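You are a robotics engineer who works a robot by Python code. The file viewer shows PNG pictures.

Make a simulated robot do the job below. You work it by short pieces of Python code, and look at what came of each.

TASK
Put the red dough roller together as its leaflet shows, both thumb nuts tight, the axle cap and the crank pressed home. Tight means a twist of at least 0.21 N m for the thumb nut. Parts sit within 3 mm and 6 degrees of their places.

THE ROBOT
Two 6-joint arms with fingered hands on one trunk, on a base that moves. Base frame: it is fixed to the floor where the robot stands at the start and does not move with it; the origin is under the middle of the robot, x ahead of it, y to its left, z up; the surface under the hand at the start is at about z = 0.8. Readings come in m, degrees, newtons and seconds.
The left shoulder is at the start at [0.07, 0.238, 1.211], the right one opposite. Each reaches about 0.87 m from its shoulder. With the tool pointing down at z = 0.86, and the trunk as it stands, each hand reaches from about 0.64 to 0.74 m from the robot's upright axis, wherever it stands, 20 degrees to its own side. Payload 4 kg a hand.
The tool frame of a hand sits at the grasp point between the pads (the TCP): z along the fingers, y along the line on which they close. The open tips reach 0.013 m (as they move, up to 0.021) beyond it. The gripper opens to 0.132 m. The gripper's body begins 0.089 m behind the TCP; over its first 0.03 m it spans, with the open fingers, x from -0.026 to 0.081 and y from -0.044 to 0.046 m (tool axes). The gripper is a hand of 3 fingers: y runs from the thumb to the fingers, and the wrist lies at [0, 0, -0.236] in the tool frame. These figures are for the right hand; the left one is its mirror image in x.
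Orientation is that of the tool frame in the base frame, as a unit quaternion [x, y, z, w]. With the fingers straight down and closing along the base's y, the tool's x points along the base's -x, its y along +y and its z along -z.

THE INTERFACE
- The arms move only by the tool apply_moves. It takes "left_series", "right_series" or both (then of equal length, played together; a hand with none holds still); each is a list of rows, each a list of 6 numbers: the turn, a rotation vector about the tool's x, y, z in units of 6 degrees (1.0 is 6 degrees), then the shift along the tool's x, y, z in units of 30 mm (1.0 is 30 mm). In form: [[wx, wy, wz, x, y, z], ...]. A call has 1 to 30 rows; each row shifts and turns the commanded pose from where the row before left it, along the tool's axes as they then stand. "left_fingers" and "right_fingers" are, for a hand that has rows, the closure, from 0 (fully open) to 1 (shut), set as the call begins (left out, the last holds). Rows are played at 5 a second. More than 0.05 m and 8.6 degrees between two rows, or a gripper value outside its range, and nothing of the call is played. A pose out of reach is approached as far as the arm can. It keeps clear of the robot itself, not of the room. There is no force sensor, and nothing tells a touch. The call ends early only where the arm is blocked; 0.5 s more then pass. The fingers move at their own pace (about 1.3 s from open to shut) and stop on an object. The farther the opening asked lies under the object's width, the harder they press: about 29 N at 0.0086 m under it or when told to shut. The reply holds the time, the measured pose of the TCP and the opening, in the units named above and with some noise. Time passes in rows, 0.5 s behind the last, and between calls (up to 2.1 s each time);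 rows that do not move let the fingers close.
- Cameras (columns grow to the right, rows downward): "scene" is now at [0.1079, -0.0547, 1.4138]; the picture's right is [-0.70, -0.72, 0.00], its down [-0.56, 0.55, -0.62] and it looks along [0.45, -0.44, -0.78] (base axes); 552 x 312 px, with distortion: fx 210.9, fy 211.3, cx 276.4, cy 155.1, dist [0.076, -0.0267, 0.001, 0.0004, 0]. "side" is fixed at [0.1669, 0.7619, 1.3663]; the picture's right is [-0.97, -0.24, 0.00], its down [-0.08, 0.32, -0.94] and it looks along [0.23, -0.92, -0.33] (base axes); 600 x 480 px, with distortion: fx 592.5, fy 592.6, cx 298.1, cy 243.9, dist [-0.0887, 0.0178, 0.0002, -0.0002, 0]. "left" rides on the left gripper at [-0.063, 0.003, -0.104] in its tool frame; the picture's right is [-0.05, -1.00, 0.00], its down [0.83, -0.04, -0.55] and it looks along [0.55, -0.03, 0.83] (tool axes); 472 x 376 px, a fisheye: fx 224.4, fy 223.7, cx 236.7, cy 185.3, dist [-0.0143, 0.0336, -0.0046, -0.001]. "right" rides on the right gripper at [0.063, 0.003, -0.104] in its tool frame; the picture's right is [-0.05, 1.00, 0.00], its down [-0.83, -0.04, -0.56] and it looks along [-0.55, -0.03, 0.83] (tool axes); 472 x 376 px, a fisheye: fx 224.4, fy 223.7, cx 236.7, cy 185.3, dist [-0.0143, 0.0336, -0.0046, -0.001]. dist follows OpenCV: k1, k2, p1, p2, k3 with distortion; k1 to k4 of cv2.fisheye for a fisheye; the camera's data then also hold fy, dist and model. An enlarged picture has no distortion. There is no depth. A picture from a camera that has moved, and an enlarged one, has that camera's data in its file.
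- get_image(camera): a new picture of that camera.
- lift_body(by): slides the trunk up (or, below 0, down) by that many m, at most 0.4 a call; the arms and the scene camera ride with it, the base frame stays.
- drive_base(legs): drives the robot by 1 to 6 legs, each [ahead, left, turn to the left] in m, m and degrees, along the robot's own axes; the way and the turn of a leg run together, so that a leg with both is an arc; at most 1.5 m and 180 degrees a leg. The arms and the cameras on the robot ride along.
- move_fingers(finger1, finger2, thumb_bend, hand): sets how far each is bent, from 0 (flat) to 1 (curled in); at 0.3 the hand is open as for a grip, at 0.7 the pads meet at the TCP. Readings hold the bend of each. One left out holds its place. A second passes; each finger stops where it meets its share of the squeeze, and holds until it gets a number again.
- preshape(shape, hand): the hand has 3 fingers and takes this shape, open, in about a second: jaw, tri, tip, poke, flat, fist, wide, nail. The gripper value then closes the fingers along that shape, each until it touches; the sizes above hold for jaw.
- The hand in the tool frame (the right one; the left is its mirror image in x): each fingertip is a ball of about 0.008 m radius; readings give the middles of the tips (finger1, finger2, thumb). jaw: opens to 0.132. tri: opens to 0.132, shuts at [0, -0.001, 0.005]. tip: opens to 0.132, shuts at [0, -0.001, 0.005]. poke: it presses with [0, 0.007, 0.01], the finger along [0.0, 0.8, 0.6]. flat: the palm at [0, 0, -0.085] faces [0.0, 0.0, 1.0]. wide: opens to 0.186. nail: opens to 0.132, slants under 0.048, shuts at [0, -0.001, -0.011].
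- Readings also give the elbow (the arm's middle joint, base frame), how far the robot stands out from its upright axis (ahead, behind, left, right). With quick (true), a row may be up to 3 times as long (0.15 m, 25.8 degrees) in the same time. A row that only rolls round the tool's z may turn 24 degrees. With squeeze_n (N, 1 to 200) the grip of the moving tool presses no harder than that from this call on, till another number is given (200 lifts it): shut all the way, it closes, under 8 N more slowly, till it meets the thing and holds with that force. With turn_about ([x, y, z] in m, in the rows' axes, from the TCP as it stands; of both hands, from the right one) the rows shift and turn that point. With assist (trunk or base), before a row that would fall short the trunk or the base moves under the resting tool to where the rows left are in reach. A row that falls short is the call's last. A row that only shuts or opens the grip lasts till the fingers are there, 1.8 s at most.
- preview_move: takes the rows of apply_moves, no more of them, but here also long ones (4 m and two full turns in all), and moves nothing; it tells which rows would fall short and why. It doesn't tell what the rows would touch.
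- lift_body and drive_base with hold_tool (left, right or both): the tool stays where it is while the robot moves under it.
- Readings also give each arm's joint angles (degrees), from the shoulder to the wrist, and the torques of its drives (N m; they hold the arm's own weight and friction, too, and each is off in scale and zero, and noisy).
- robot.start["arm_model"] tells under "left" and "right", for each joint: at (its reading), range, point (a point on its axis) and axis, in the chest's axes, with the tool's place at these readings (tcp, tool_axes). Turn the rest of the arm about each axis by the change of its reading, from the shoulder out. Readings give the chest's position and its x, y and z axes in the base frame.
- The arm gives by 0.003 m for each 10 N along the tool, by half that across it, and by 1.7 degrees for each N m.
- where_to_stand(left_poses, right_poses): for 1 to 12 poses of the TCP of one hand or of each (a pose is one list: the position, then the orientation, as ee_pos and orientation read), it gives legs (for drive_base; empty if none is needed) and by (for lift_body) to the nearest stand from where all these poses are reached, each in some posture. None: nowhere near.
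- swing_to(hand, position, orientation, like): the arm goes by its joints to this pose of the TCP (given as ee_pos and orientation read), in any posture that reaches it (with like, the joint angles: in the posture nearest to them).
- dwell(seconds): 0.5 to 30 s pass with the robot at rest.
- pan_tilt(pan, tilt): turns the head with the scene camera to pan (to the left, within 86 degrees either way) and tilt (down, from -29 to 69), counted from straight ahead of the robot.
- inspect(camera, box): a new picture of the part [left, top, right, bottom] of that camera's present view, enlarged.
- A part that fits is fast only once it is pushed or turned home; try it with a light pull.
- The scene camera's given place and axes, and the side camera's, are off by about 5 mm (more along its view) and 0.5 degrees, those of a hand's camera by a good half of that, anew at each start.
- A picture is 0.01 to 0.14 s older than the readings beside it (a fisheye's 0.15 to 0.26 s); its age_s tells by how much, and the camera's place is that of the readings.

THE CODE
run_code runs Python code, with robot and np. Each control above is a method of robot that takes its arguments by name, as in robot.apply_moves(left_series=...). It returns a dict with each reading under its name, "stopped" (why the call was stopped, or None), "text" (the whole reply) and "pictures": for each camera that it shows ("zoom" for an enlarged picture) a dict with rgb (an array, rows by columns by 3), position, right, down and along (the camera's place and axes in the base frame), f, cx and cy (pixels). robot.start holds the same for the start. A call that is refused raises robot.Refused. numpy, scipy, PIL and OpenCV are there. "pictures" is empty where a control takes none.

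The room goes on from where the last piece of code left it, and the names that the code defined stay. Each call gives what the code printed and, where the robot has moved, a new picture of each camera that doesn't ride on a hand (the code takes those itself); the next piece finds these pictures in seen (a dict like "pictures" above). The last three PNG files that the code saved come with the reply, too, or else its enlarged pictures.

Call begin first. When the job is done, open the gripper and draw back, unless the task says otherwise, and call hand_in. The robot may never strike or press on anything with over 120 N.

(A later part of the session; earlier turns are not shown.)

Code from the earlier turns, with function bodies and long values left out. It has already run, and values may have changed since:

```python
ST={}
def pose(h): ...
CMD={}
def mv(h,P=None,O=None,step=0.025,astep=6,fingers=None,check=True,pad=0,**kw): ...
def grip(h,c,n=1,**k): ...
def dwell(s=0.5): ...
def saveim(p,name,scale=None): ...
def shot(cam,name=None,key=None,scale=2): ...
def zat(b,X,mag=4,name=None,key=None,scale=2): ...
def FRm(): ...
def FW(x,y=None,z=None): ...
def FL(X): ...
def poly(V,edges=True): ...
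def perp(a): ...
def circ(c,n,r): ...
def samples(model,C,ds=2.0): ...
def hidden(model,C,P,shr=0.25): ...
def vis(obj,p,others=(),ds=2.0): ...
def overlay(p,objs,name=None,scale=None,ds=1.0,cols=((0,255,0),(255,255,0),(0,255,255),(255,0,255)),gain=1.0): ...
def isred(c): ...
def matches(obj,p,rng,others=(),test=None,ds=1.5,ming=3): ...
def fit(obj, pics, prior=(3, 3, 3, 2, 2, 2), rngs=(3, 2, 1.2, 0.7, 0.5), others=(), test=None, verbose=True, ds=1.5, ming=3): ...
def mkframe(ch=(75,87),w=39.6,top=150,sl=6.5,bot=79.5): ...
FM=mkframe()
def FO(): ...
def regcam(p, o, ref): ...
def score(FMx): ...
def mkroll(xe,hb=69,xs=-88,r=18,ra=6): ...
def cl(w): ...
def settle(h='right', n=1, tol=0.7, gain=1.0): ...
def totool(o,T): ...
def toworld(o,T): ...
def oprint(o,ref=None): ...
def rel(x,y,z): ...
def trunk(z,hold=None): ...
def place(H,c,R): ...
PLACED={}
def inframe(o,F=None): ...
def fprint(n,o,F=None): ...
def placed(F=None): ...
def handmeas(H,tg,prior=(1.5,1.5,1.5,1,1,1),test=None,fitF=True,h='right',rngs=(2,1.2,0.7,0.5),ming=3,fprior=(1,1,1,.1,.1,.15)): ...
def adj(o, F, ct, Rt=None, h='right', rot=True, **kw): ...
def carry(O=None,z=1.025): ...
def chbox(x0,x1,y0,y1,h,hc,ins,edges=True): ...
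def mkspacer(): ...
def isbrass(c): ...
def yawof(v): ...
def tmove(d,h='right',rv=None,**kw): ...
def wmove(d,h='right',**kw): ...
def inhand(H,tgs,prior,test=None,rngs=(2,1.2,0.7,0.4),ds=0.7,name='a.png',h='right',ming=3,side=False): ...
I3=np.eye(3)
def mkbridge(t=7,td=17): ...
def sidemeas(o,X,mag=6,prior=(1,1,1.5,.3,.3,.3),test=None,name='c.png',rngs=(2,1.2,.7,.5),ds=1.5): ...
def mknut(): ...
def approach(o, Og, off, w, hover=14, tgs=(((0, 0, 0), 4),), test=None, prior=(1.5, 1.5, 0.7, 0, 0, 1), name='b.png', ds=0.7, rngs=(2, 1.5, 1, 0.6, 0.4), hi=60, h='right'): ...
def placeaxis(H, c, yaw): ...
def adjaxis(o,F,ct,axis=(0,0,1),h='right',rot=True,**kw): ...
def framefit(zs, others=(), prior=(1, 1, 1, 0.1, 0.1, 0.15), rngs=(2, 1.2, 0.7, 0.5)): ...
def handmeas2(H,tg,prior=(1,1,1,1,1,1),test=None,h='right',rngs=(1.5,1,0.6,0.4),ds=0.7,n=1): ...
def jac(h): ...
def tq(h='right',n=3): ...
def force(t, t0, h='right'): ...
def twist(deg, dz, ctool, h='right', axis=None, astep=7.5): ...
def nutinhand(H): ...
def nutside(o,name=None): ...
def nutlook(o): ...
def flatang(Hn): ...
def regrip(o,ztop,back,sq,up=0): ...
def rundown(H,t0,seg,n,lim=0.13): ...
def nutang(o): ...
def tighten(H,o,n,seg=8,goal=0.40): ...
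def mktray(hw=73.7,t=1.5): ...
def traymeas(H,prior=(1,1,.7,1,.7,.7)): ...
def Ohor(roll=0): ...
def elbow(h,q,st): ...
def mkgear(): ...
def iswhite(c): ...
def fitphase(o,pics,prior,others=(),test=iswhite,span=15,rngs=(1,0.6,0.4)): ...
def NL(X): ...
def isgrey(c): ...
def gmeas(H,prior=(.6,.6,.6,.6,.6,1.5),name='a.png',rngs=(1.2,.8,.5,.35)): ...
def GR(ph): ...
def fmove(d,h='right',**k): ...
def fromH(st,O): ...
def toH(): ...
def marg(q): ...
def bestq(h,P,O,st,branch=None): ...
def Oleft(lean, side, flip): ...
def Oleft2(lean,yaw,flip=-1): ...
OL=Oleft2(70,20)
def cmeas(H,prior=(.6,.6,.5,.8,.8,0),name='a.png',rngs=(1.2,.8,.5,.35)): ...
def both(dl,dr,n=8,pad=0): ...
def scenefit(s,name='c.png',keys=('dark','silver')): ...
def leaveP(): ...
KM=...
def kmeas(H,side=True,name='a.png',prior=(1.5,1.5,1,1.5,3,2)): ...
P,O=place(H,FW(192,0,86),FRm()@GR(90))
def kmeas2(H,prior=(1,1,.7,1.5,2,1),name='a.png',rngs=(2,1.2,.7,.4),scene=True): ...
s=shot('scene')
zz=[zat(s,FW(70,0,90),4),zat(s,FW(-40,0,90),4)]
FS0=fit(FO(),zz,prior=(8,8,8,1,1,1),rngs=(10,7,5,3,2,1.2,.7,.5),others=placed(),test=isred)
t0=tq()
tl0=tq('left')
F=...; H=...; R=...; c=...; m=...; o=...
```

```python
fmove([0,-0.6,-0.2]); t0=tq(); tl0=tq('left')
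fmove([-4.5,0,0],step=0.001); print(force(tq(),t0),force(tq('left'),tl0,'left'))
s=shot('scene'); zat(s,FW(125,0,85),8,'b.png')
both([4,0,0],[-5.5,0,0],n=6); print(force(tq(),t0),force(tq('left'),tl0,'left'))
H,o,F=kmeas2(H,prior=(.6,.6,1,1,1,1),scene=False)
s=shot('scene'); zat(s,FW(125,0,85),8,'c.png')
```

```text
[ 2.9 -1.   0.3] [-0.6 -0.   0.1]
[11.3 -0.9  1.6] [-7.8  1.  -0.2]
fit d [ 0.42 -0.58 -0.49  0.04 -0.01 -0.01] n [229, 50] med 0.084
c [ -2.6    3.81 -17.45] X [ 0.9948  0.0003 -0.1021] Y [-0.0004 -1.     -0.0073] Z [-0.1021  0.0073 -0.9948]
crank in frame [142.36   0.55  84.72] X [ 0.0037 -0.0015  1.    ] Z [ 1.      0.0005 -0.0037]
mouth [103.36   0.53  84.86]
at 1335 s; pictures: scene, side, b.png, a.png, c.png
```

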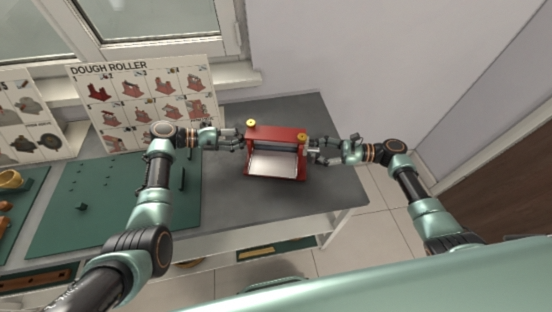

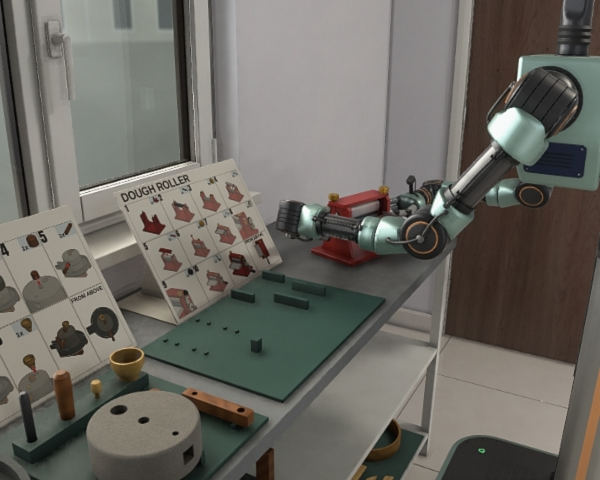

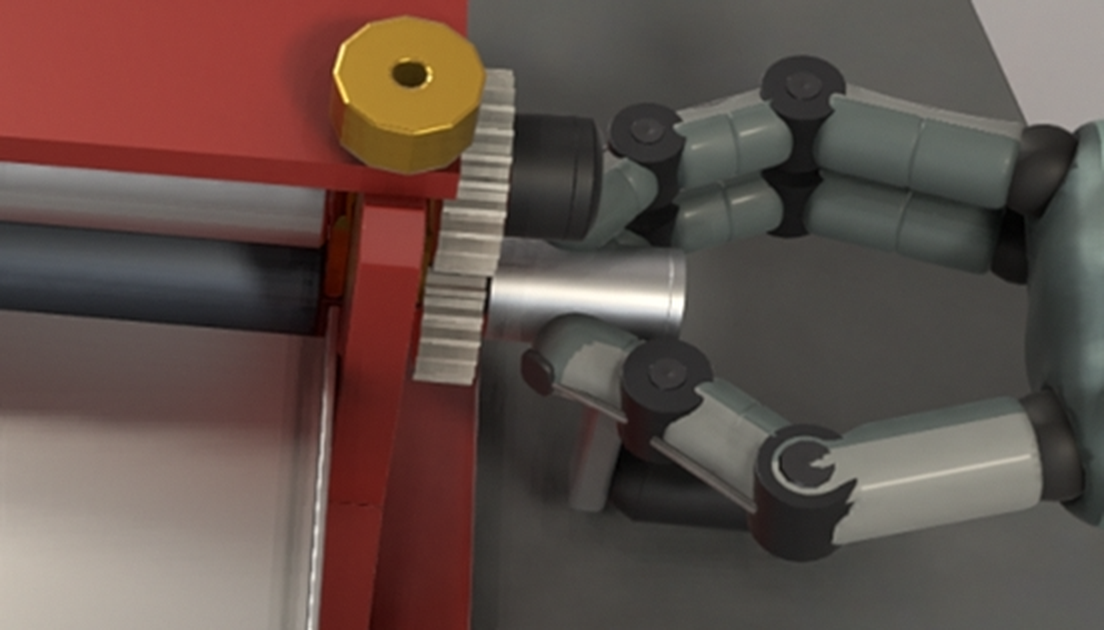

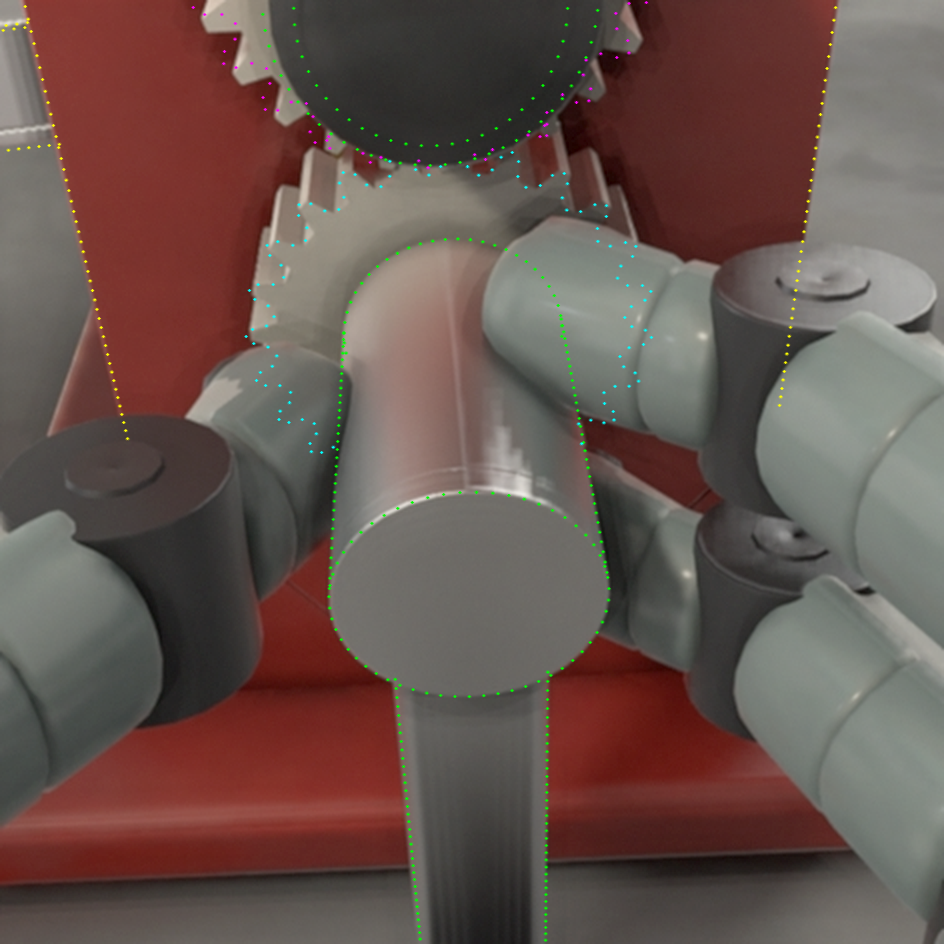

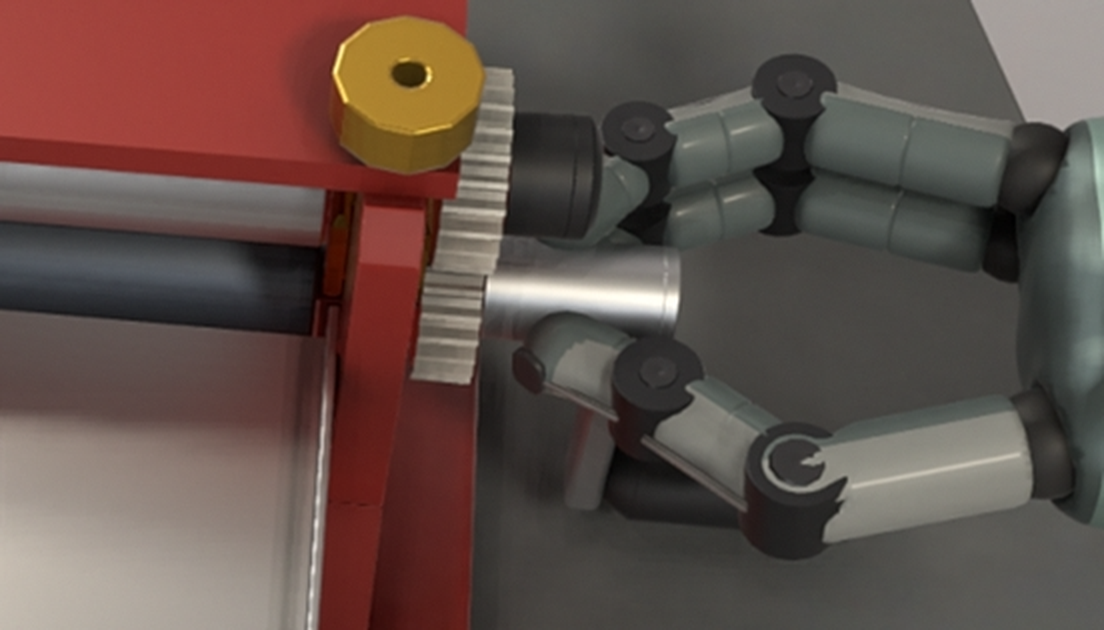

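```python
both([-4,0,0],[4.5,0,0],n=5)
grip('right',cl(0.040),2)
fmove([45,0,0],step=0.006); dwell(0.5)
s=shot('scene'); zat(s,FW(125,0,85),8,'a.png','krA')
grip('right',1.0,2,squeeze_n=200)
b=shot('right'); F=framefit([zat(b,FW(90,0,110),1.8)],[o]); ct=inframe((None,b['tool'][0],I3),F)[0]; print(ct,FL(CMD['right'][0]))
mv('right',None,Ohor(),astep=3)
fmove([156.5-ct[0],0.8-ct[1],85.0-ct[2]],step=0.003)
t0=tq(); tl0=tq('left')
both([5,0,0],[-8,0,0],n=8); f=force(tq(),t0); print(f,force(tq('left'),tl0,'left'))
s=shot('scene'); zat(s,FW(125,0,85),8,'b.png')
d=float(np.clip((35-f[0])/2.4,0,10))
both([d,0,0],[-d,0,0],n=8); print(d,force(tq(),t0),force(tq('left'),tl0,'left'))
s=shot('scene'); zat(s,FW(125,0,85),8,'c.png')
both([-5-d,0,0],[8+d,0,0],n=10); dwell(0.5); print(force(tq(),t0),force(tq('left'),tl0,'left'))
```

```text
fit d [ 0.54 -0.3   0.02  0.06 -0.01 -0.02] n [213] med 0.071
[169.9249  -4.0065  84.9567] [170.9933  -2.8467  84.8568]
[12.5  0.7  1.8] [-8.3  1.4 -1. ]
9.375 [35.7 -0.8  4.9] [-25.5   3.9  -3.2]
[ 0.5 -0.  -0. ] [ 1.5 -0.1 -0.3]
at 1364 s; pictures: scene, side, a.png, b.png, c.png
```

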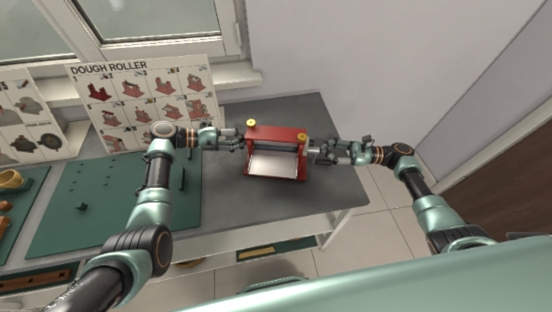

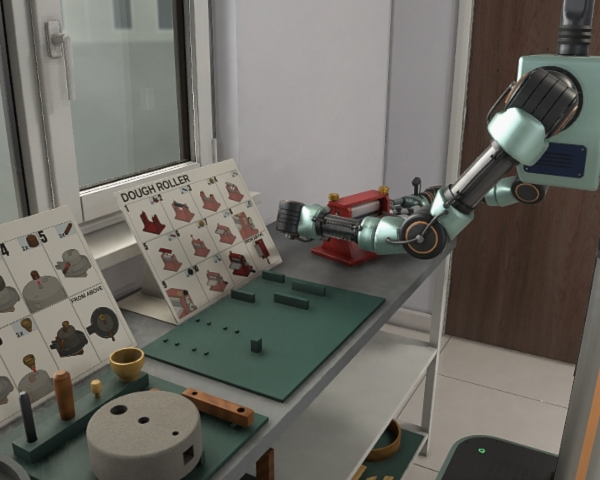

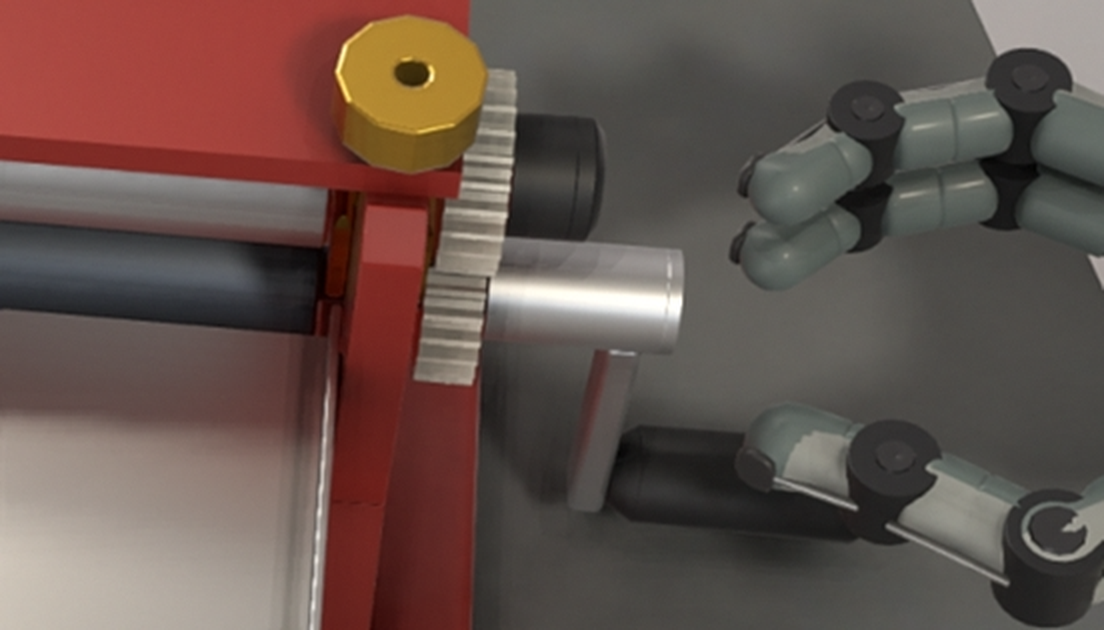

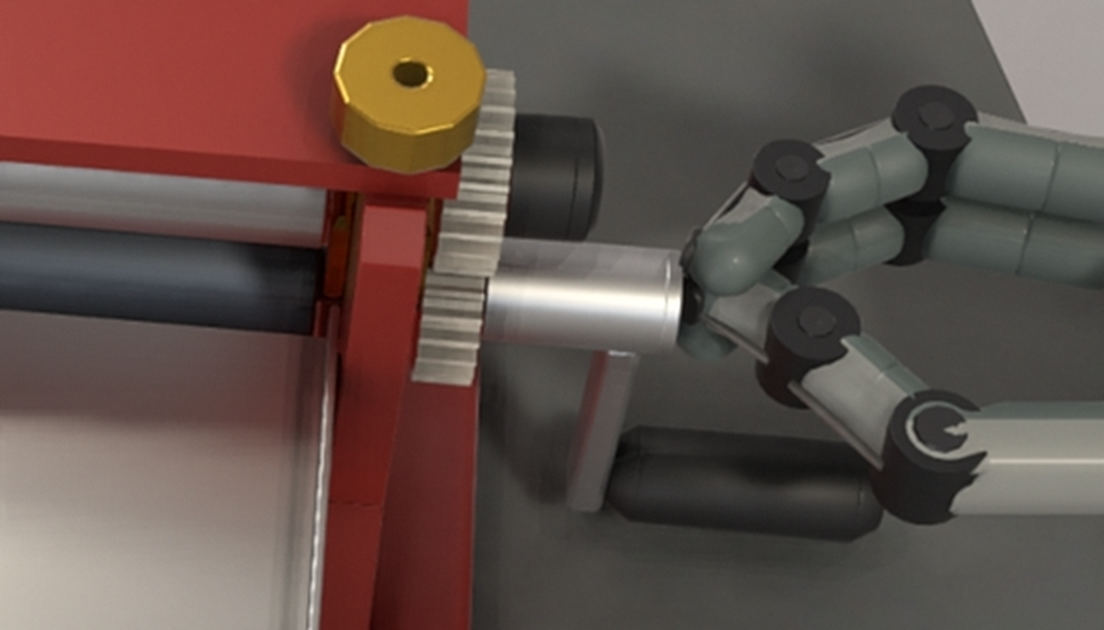

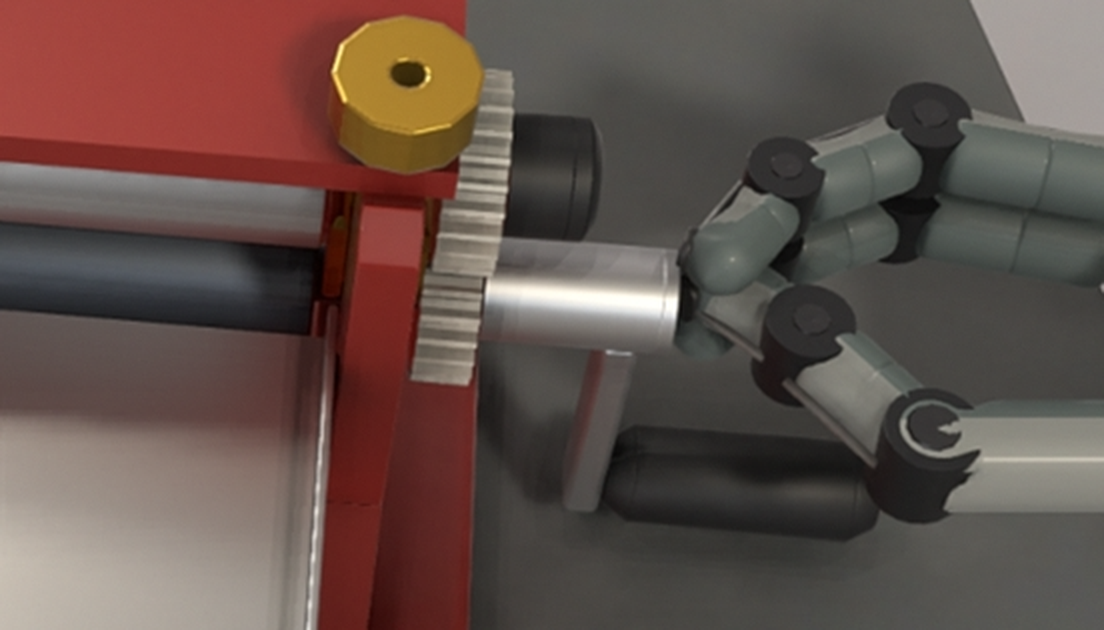

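```python
fmove([8,0,0],step=0.004); grip('right',cl(0.040),2)
PLACED['crank']=(KM,np.array([142.4,0.3,84.7]),GR(90))
def crankfit(name=None):
    dwell(0.5); b=shot('right'); zf=zat(b,FW(90,0,110),1.8); zk=zat(b,FW(150,0,55),1.7); zh=zat(b,FW(130,0,85),3.2)
    F=framefit([zf]); pl=dict(zip(PLACED,placed(F)))
    k=fit(pl['crank'],[z for z in(zk,zh) if z is not None],prior=(.7,.7,1.2,1,1,2),rngs=(2,1.2,.7,.4),ds=.8,ming=2,others=[F]+[v for n,v in pl.items() if n!='crank'],verbose=False); fprint('crank',k,F)
    if name: overlay(zk,[k,F],name,gain=1.3,ds=1.5)
    return k,F,b
fmove([-36,-3,0],step=0.004)
k,F,b=crankfit(); Hh=totool(k,b['tool']); oprint(Hh)
tmove([Hh[1][0]*1e3+0.2,Hh[1][1]*1e3-2.8,0])
grip('right',1.0,3,squeeze_n=12); dwell(1.0); t0=tq(); print(ST['right_gripper_width'])
s=shot('scene'); zat(s,FW(125,0,85),8,'a.png')
fmove([3,0,0],step=0.0008); f=force(tq(),t0); print(f)
s=shot('scene'); zat(s,FW(125,0,85),8,'b.png')
if f[0]>-3.5:
    fmove([2,0,0],step=0.0008); f=force(tq(),t0); print(f)
    s=shot('scene'); zat(s,FW(125,0,85),8,'c.png')
```

```text
fit d [ 0.61 -0.52  0.15 -0.06  0.01 -0.  ] n [256] med 0.082
crank in frame [142.86   0.14  84.77] X [-0.0025  0.0037  1.    ] Z [1.     0.001  0.0025]
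c [ -0.58   1.3  -15.18] X [1.     0.008  0.0026] Y [ 0.008  -1.     -0.0005] Z [ 0.0026  0.0005 -1.    ]
0.0131
[-4.5  0.5 -0.2]
at 1377 s; pictures: scene, side, a.png, b.png
```

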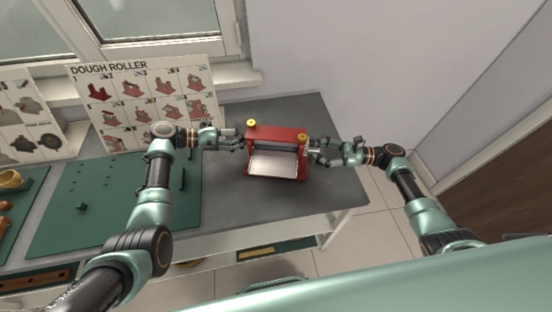

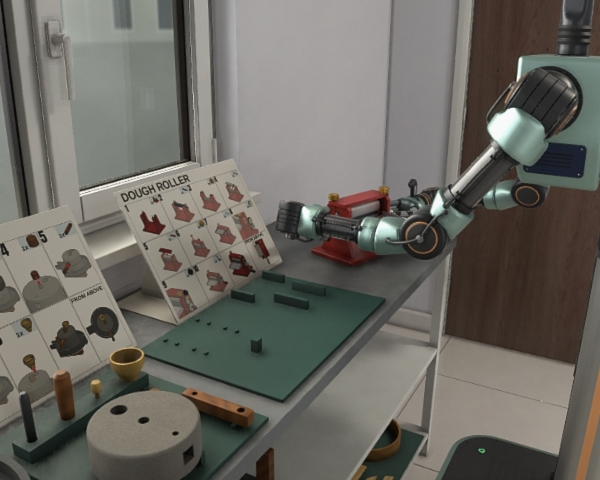

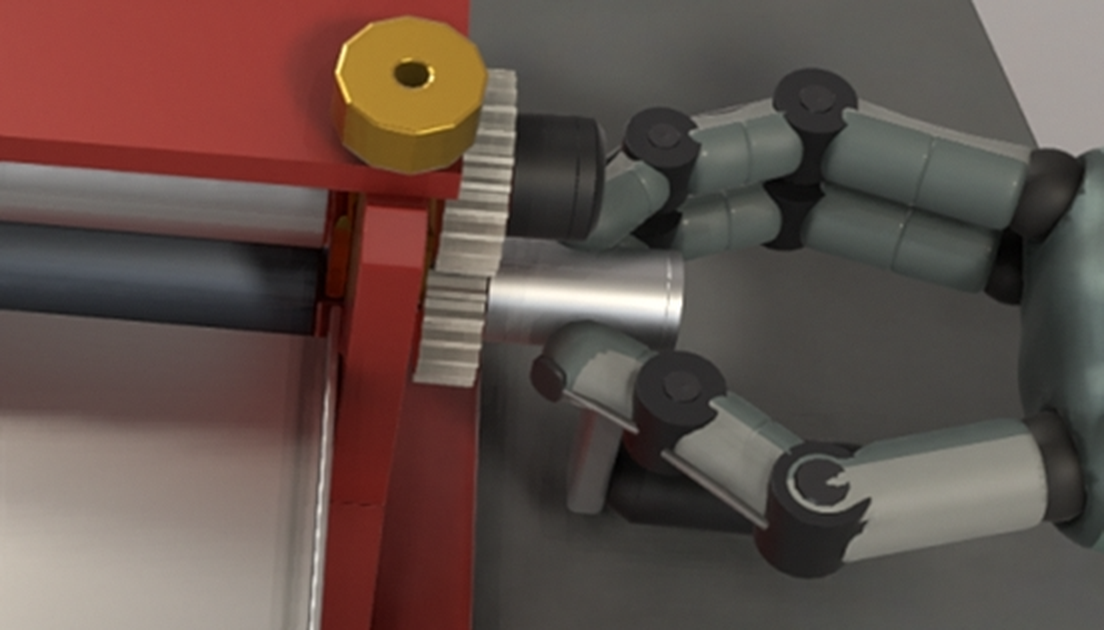

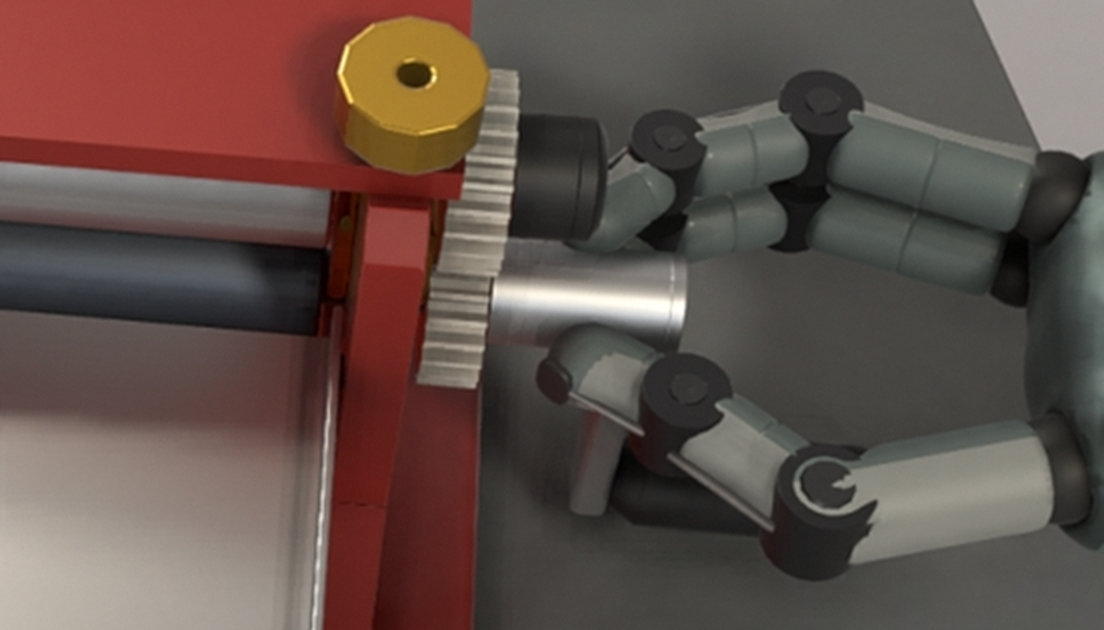

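```python
fmove([1.6,0,0],step=0.0008); f=force(tq(),t0); print(f)
s=shot('scene'); zat(s,FW(125,0,85),8,'b.png')
```

```text
[-6.1  0.2 -0.3]
at 1379 s; pictures: scene, side, b.png
```

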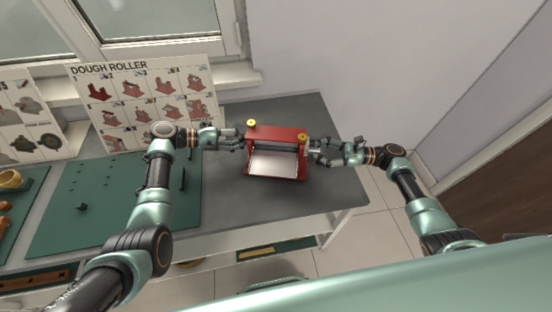

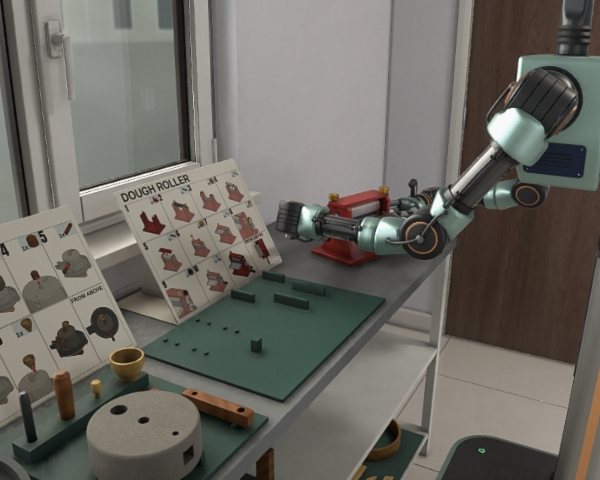

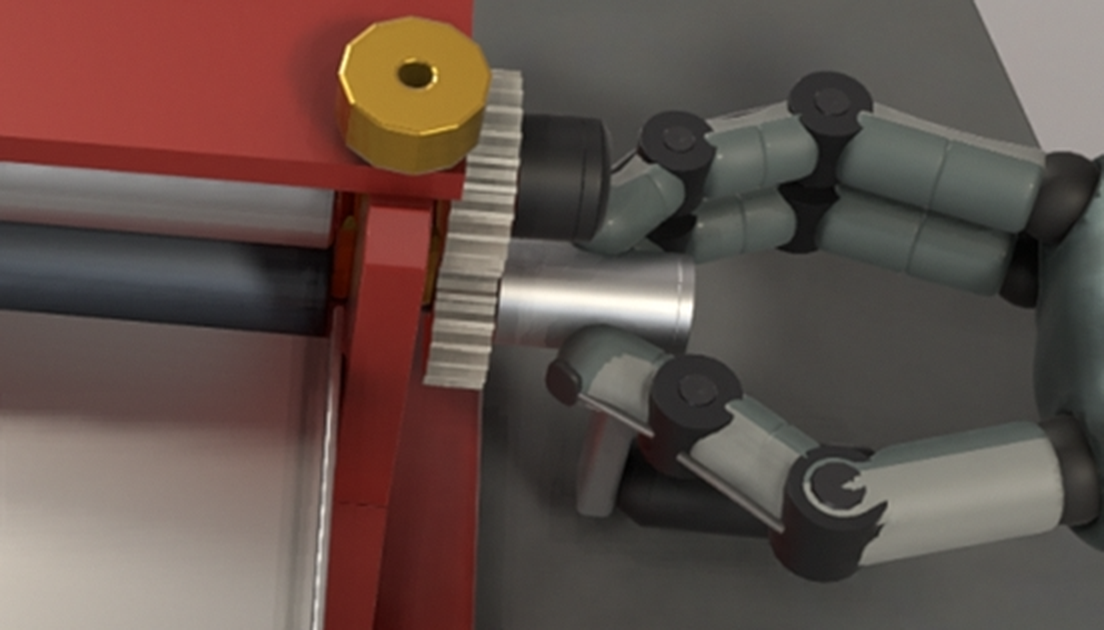

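```python
fmove([-7.6,0,0],step=0.001); print(force(tq(),t0))
fmove([2.6,0,0],step=0.001); print(force(tq(),t0))
grip('right',cl(0.040),2)
fmove([40,0,0],step=0.006); fmove([0,0,39],step=0.01); fmove([-25,0,0],step=0.008); dwell(0.5)
s=shot('scene'); zat(s,FW(125,0,85),8,'a.png')
b=shot('right'); zs=[zat(b,FW(115,0,124),3.5),zat(b,FW(90,0,115),1.8)]
F=framefit(zs); pl=dict(zip(PLACED,placed(F)))
cap=fit(pl['cap'],zs[:1],(.6,.6,1,.8,.8,0),rngs=(1.5,1,.7,.4),others=[F]+[v for n,v in pl.items() if n!='cap'],ds=.7); fprint('cap',cap,F)
Hh=totool(cap,b['tool']); oprint(Hh); d=Hh[1]*1e3
tmove([d[0]-0.2,d[1]-2.3,0]); tmove([0,0,d[2]-0.5],step=0.004)
grip('right',1.0,3,squeeze_n=12); dwell(1.0); t0=tq(); print(ST['right_gripper_width'])
fmove([4.8,0,0],step=0.0008); f=force(tq(),t0); print(f)
s=shot('scene'); zat(s,FW(125,0,85),8,'b.png')
```

```text
[ 5.8  0.7 -0.9]
[4.7 1.1 0.7]
fit d [ 0.35 -0.22  0.09 -0.14 -0.09  0.02] n [199, 206] med 0.126
fit d [ 0.39 -0.32  0.71  0.44  1.26  0.  ] n [235] med 0.065
cap in frame [120.01   0.19 123.08] X [-0.022   0.9998  0.0001] Z [ 0.9997  0.022  -0.0078]
c [-0.83  3.8  22.19] X [-0.0068  0.9997  0.022 ] Y [ 1.      0.0069 -0.0046] Z [-0.0047  0.022  -0.9997]
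0.0166
[-5.9  0.2 -0.6]
at 1400 s; pictures: scene, side, a.png, b.png
```

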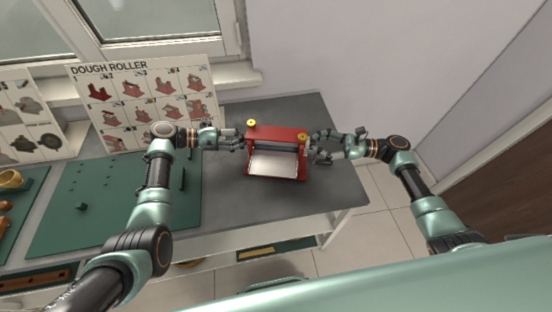

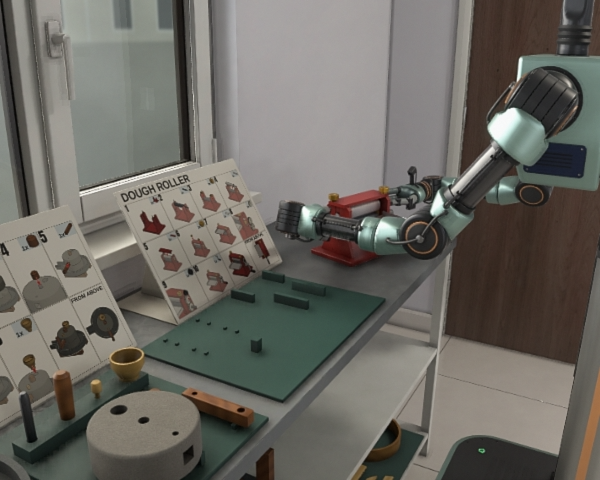

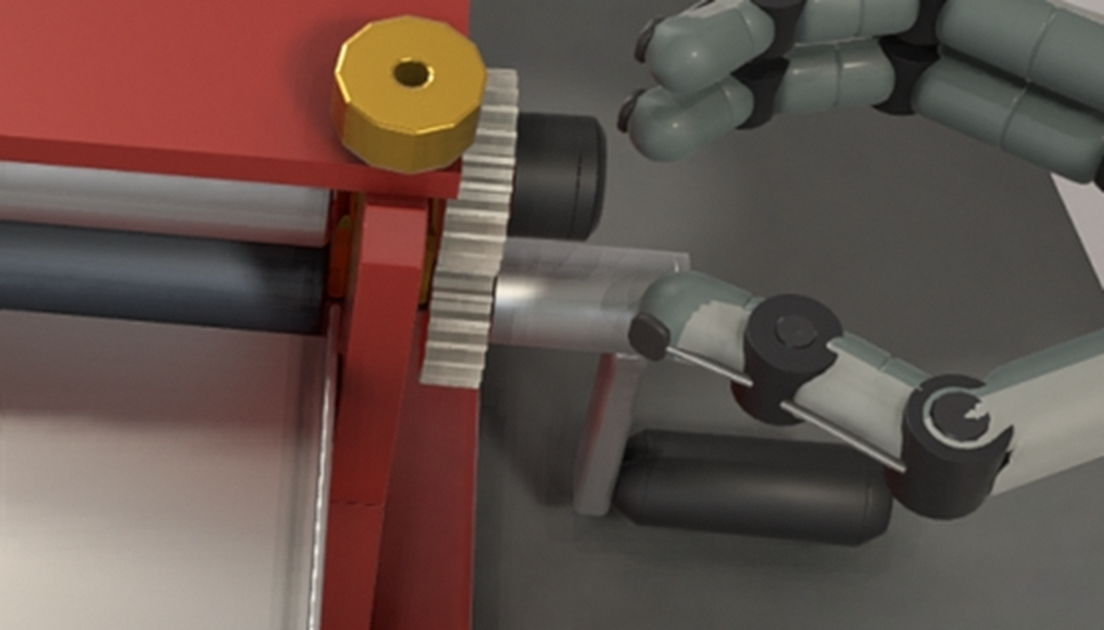

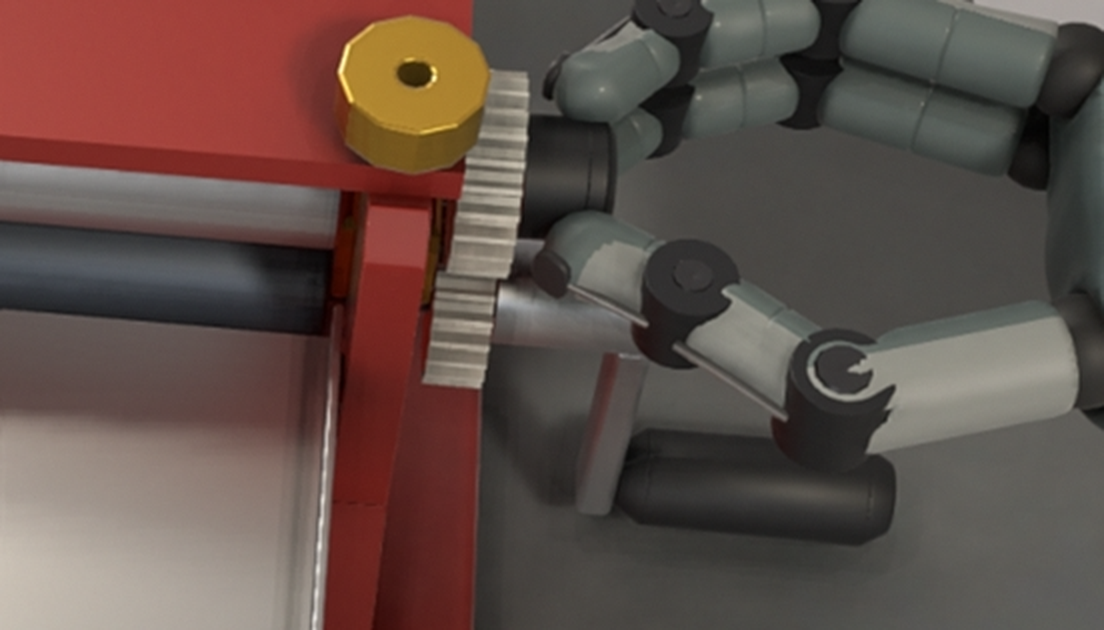

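```python
fmove([-5.3,0,0],step=0.001); print(force(tq(),t0))
grip('right',cl(0.038),2); fmove([30,2.3,0],step=0.006); grip('right',1.0,2,squeeze_n=200)
def tcpF():
    dwell(0.5); b=shot('right'); F=framefit([zat(b,FW(90,0,110),1.8)]); return inframe((None,b['tool'][0],I3),F)[0]
ct=tcpF(); print(ct)
fmove([137-ct[0],0.3-ct[1],123.8-ct[2]],step=0.003); t0=tq()
fmove([-5.5,0,0],step=0.001); print('cap',force(tq(),t0))
fmove([36,0,0],step=0.006); fmove([0,0.5,-38.8],step=0.008)
ct=tcpF(); print(ct)
fmove([157.5-ct[0],0.8-ct[1],85-ct[2]],step=0.003); t0=tq(); tl0=tq('left')
both([2.5,0,0],[-8,0,0],n=8); print('crank',force(tq(),t0),force(tq('left'),tl0,'left'))
both([-2.5,0,0],[8,0,0],n=8)
fmove([25,0,0],step=0.008); fmove([-8,0,0],'left',step=0.004); dwell(0.5)
s=shot('scene'); zat(s,FW(125,0,85),8,'b.png')
Fs,pl=scenefit(s)
```

```text
[2.  0.1 0.5]
fit d [ 0.29 -0.54 -0.43 -0.04 -0.04 -0.04] n [212] med 0.116
[149.1323   0.9718 123.2551]
cap [ 2.   0.4 -0.6]
fit d [ 0.18  0.18 -0.35 -0.01  0.01 -0.  ] n [276] med 0.095
[169.052    0.6556  85.2741]
crank [11.8  0.9  1.8] [-6.  -0.5 -0.6]
fit d [ 4.2   6.71  6.82  1.74 -0.07  0.35] n [270, 269] med 0.116
dark in frame [-0.53 -0.   85.1 ] X [ 1.  0. -0.] Z [0. 0. 1.]
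silver in frame [  0.1   -0.31 124.09] X [1. 0. 0.] Z [-0. -0.  1.]
at 1432 s; pictures: scene, side, b.png, c.png, a.png
```

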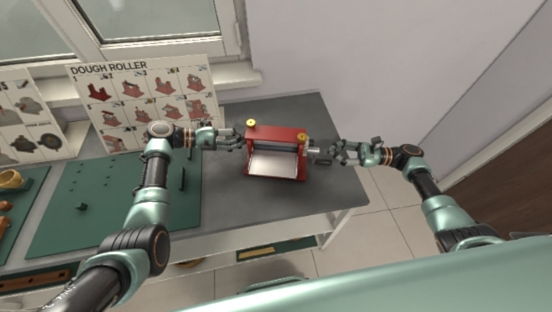

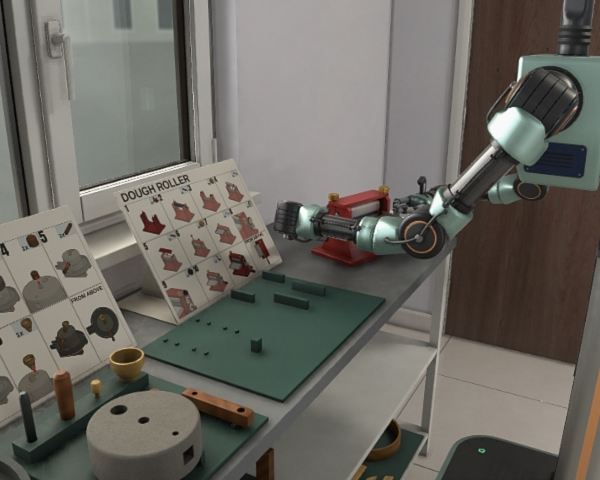

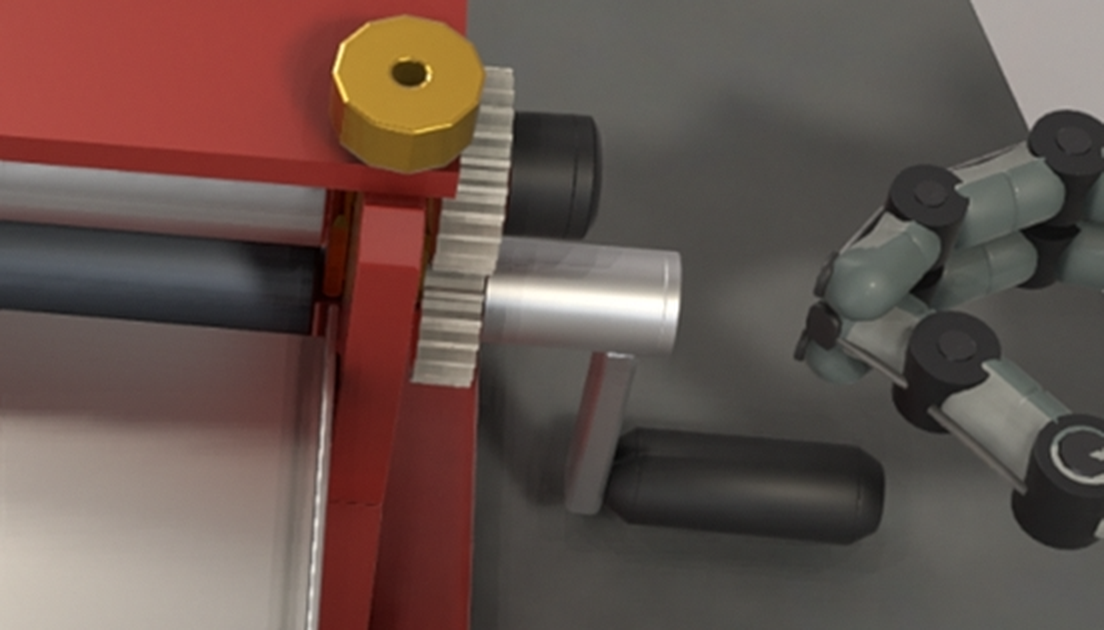

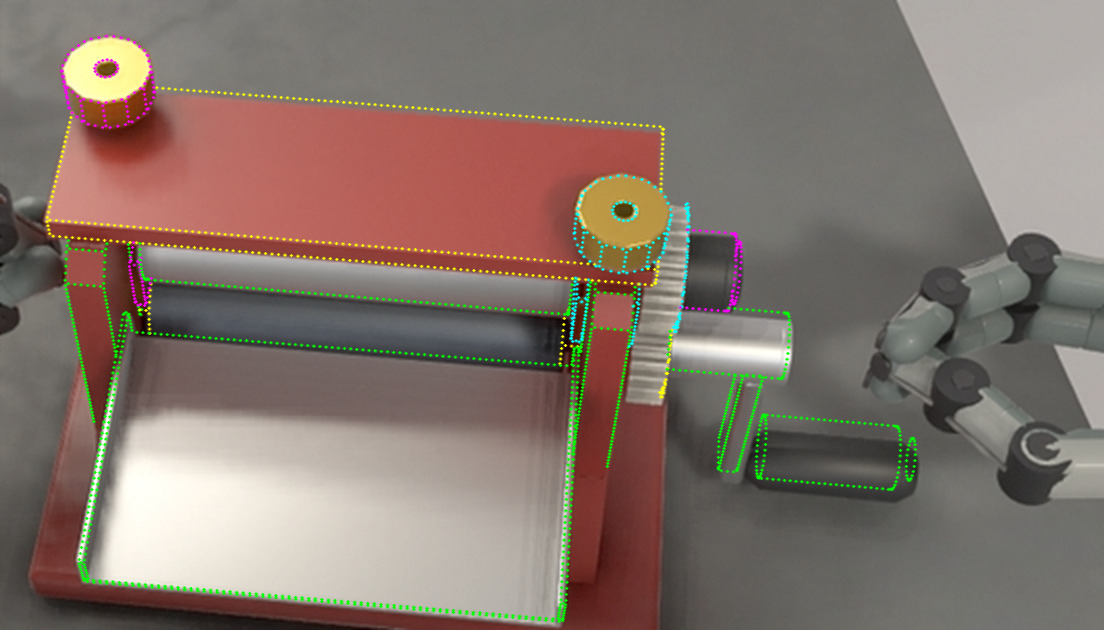

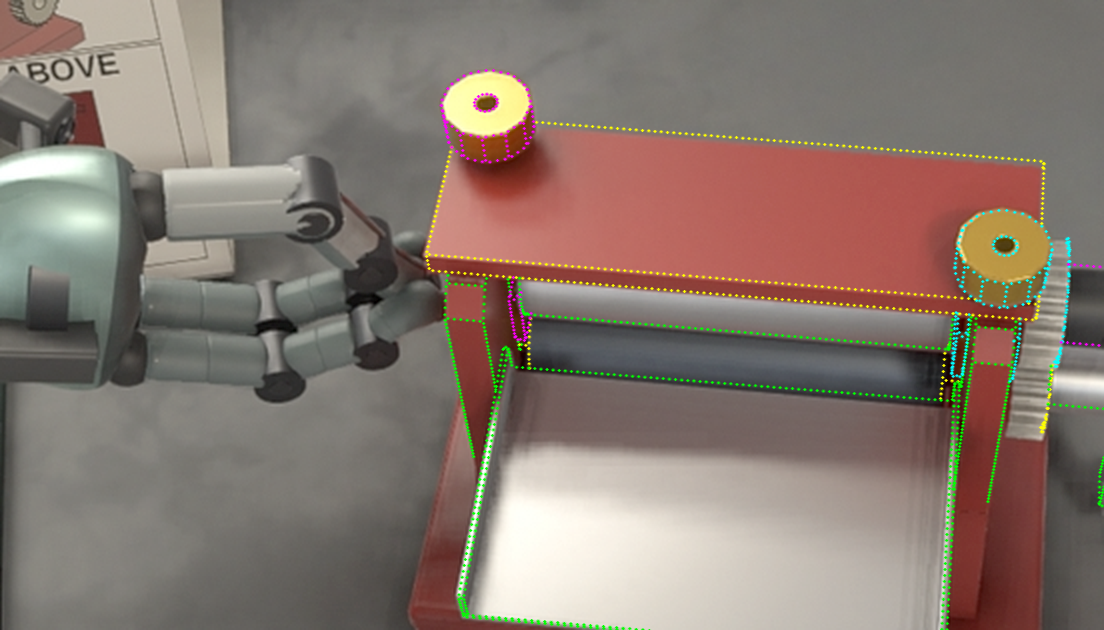

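```python
fmove([-20,0,0],'left',step=0.008); mv('left',FW(-160,-30,140),OL,step=0.015); mv('left',FW(-200,-100,176),OL,step=0.02)
fmove([25,0,15],step=0.01); grip('right',0,2)
mv('right',FW(215,0,105),Ohor(),step=0.01)
k,F,b=crankfit('a.png'); fprint('F',F)
z=zat(b,FW(105,0,110),3.2); pl=dict(zip(PLACED,placed(F)))
for n_,t in(('gearL',isgrey),('gearU',isgrey),('cap',None)):
    oth=[F]+[v for n,v in pl.items() if n!=n_]
    g=fitphase(pl[n_],[z],(.5,.5,.7,.5,.5,2),others=oth,test=t) if t else fit(pl[n_],[z],(.5,.5,1,.5,.5,0),rngs=(1,.7,.4),others=oth,ds=.7)
    fprint(n_,g,F); pl[n_]=g
saveim(z,'b.png')
s=shot('side'); zat(s,FW(0,0,90),5,'c.png')
```

```text
fit d [ 0.32 -0.57  0.45  0.01 -0.04 -0.04] n [220] med 0.116
crank in frame [142.08  -0.63  84.45] X [ 0.0012 -0.0072  1.    ] Z [ 1.     -0.0087 -0.0012]
F in frame [ 0.32 -0.57  0.45] X [ 1.     -0.0006  0.0007] Z [-0.0007 -0.0001  1.    ]
phase n 78
gearL in frame [103.4   -0.35  84.75] X [ 0.0029  0.9983 -0.0578] Z [ 1.     -0.0029  0.0011]
phase n 171
gearU in frame [104.15   0.16 123.42] X [ 0.0008  0.9822 -0.1878] Z [ 1.     -0.0005  0.0016]
fit d [ 0.51 -0.3  -0.13 -0.04 -0.2   0.  ] n [133] med 0.056
cap in frame [119.17   0.31 123.1 ] X [0.0034 1.     0.    ] Z [ 1.     -0.0034  0.0007]
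at 1439 s; pictures: scene, side, a.png, b.png, c.png
```

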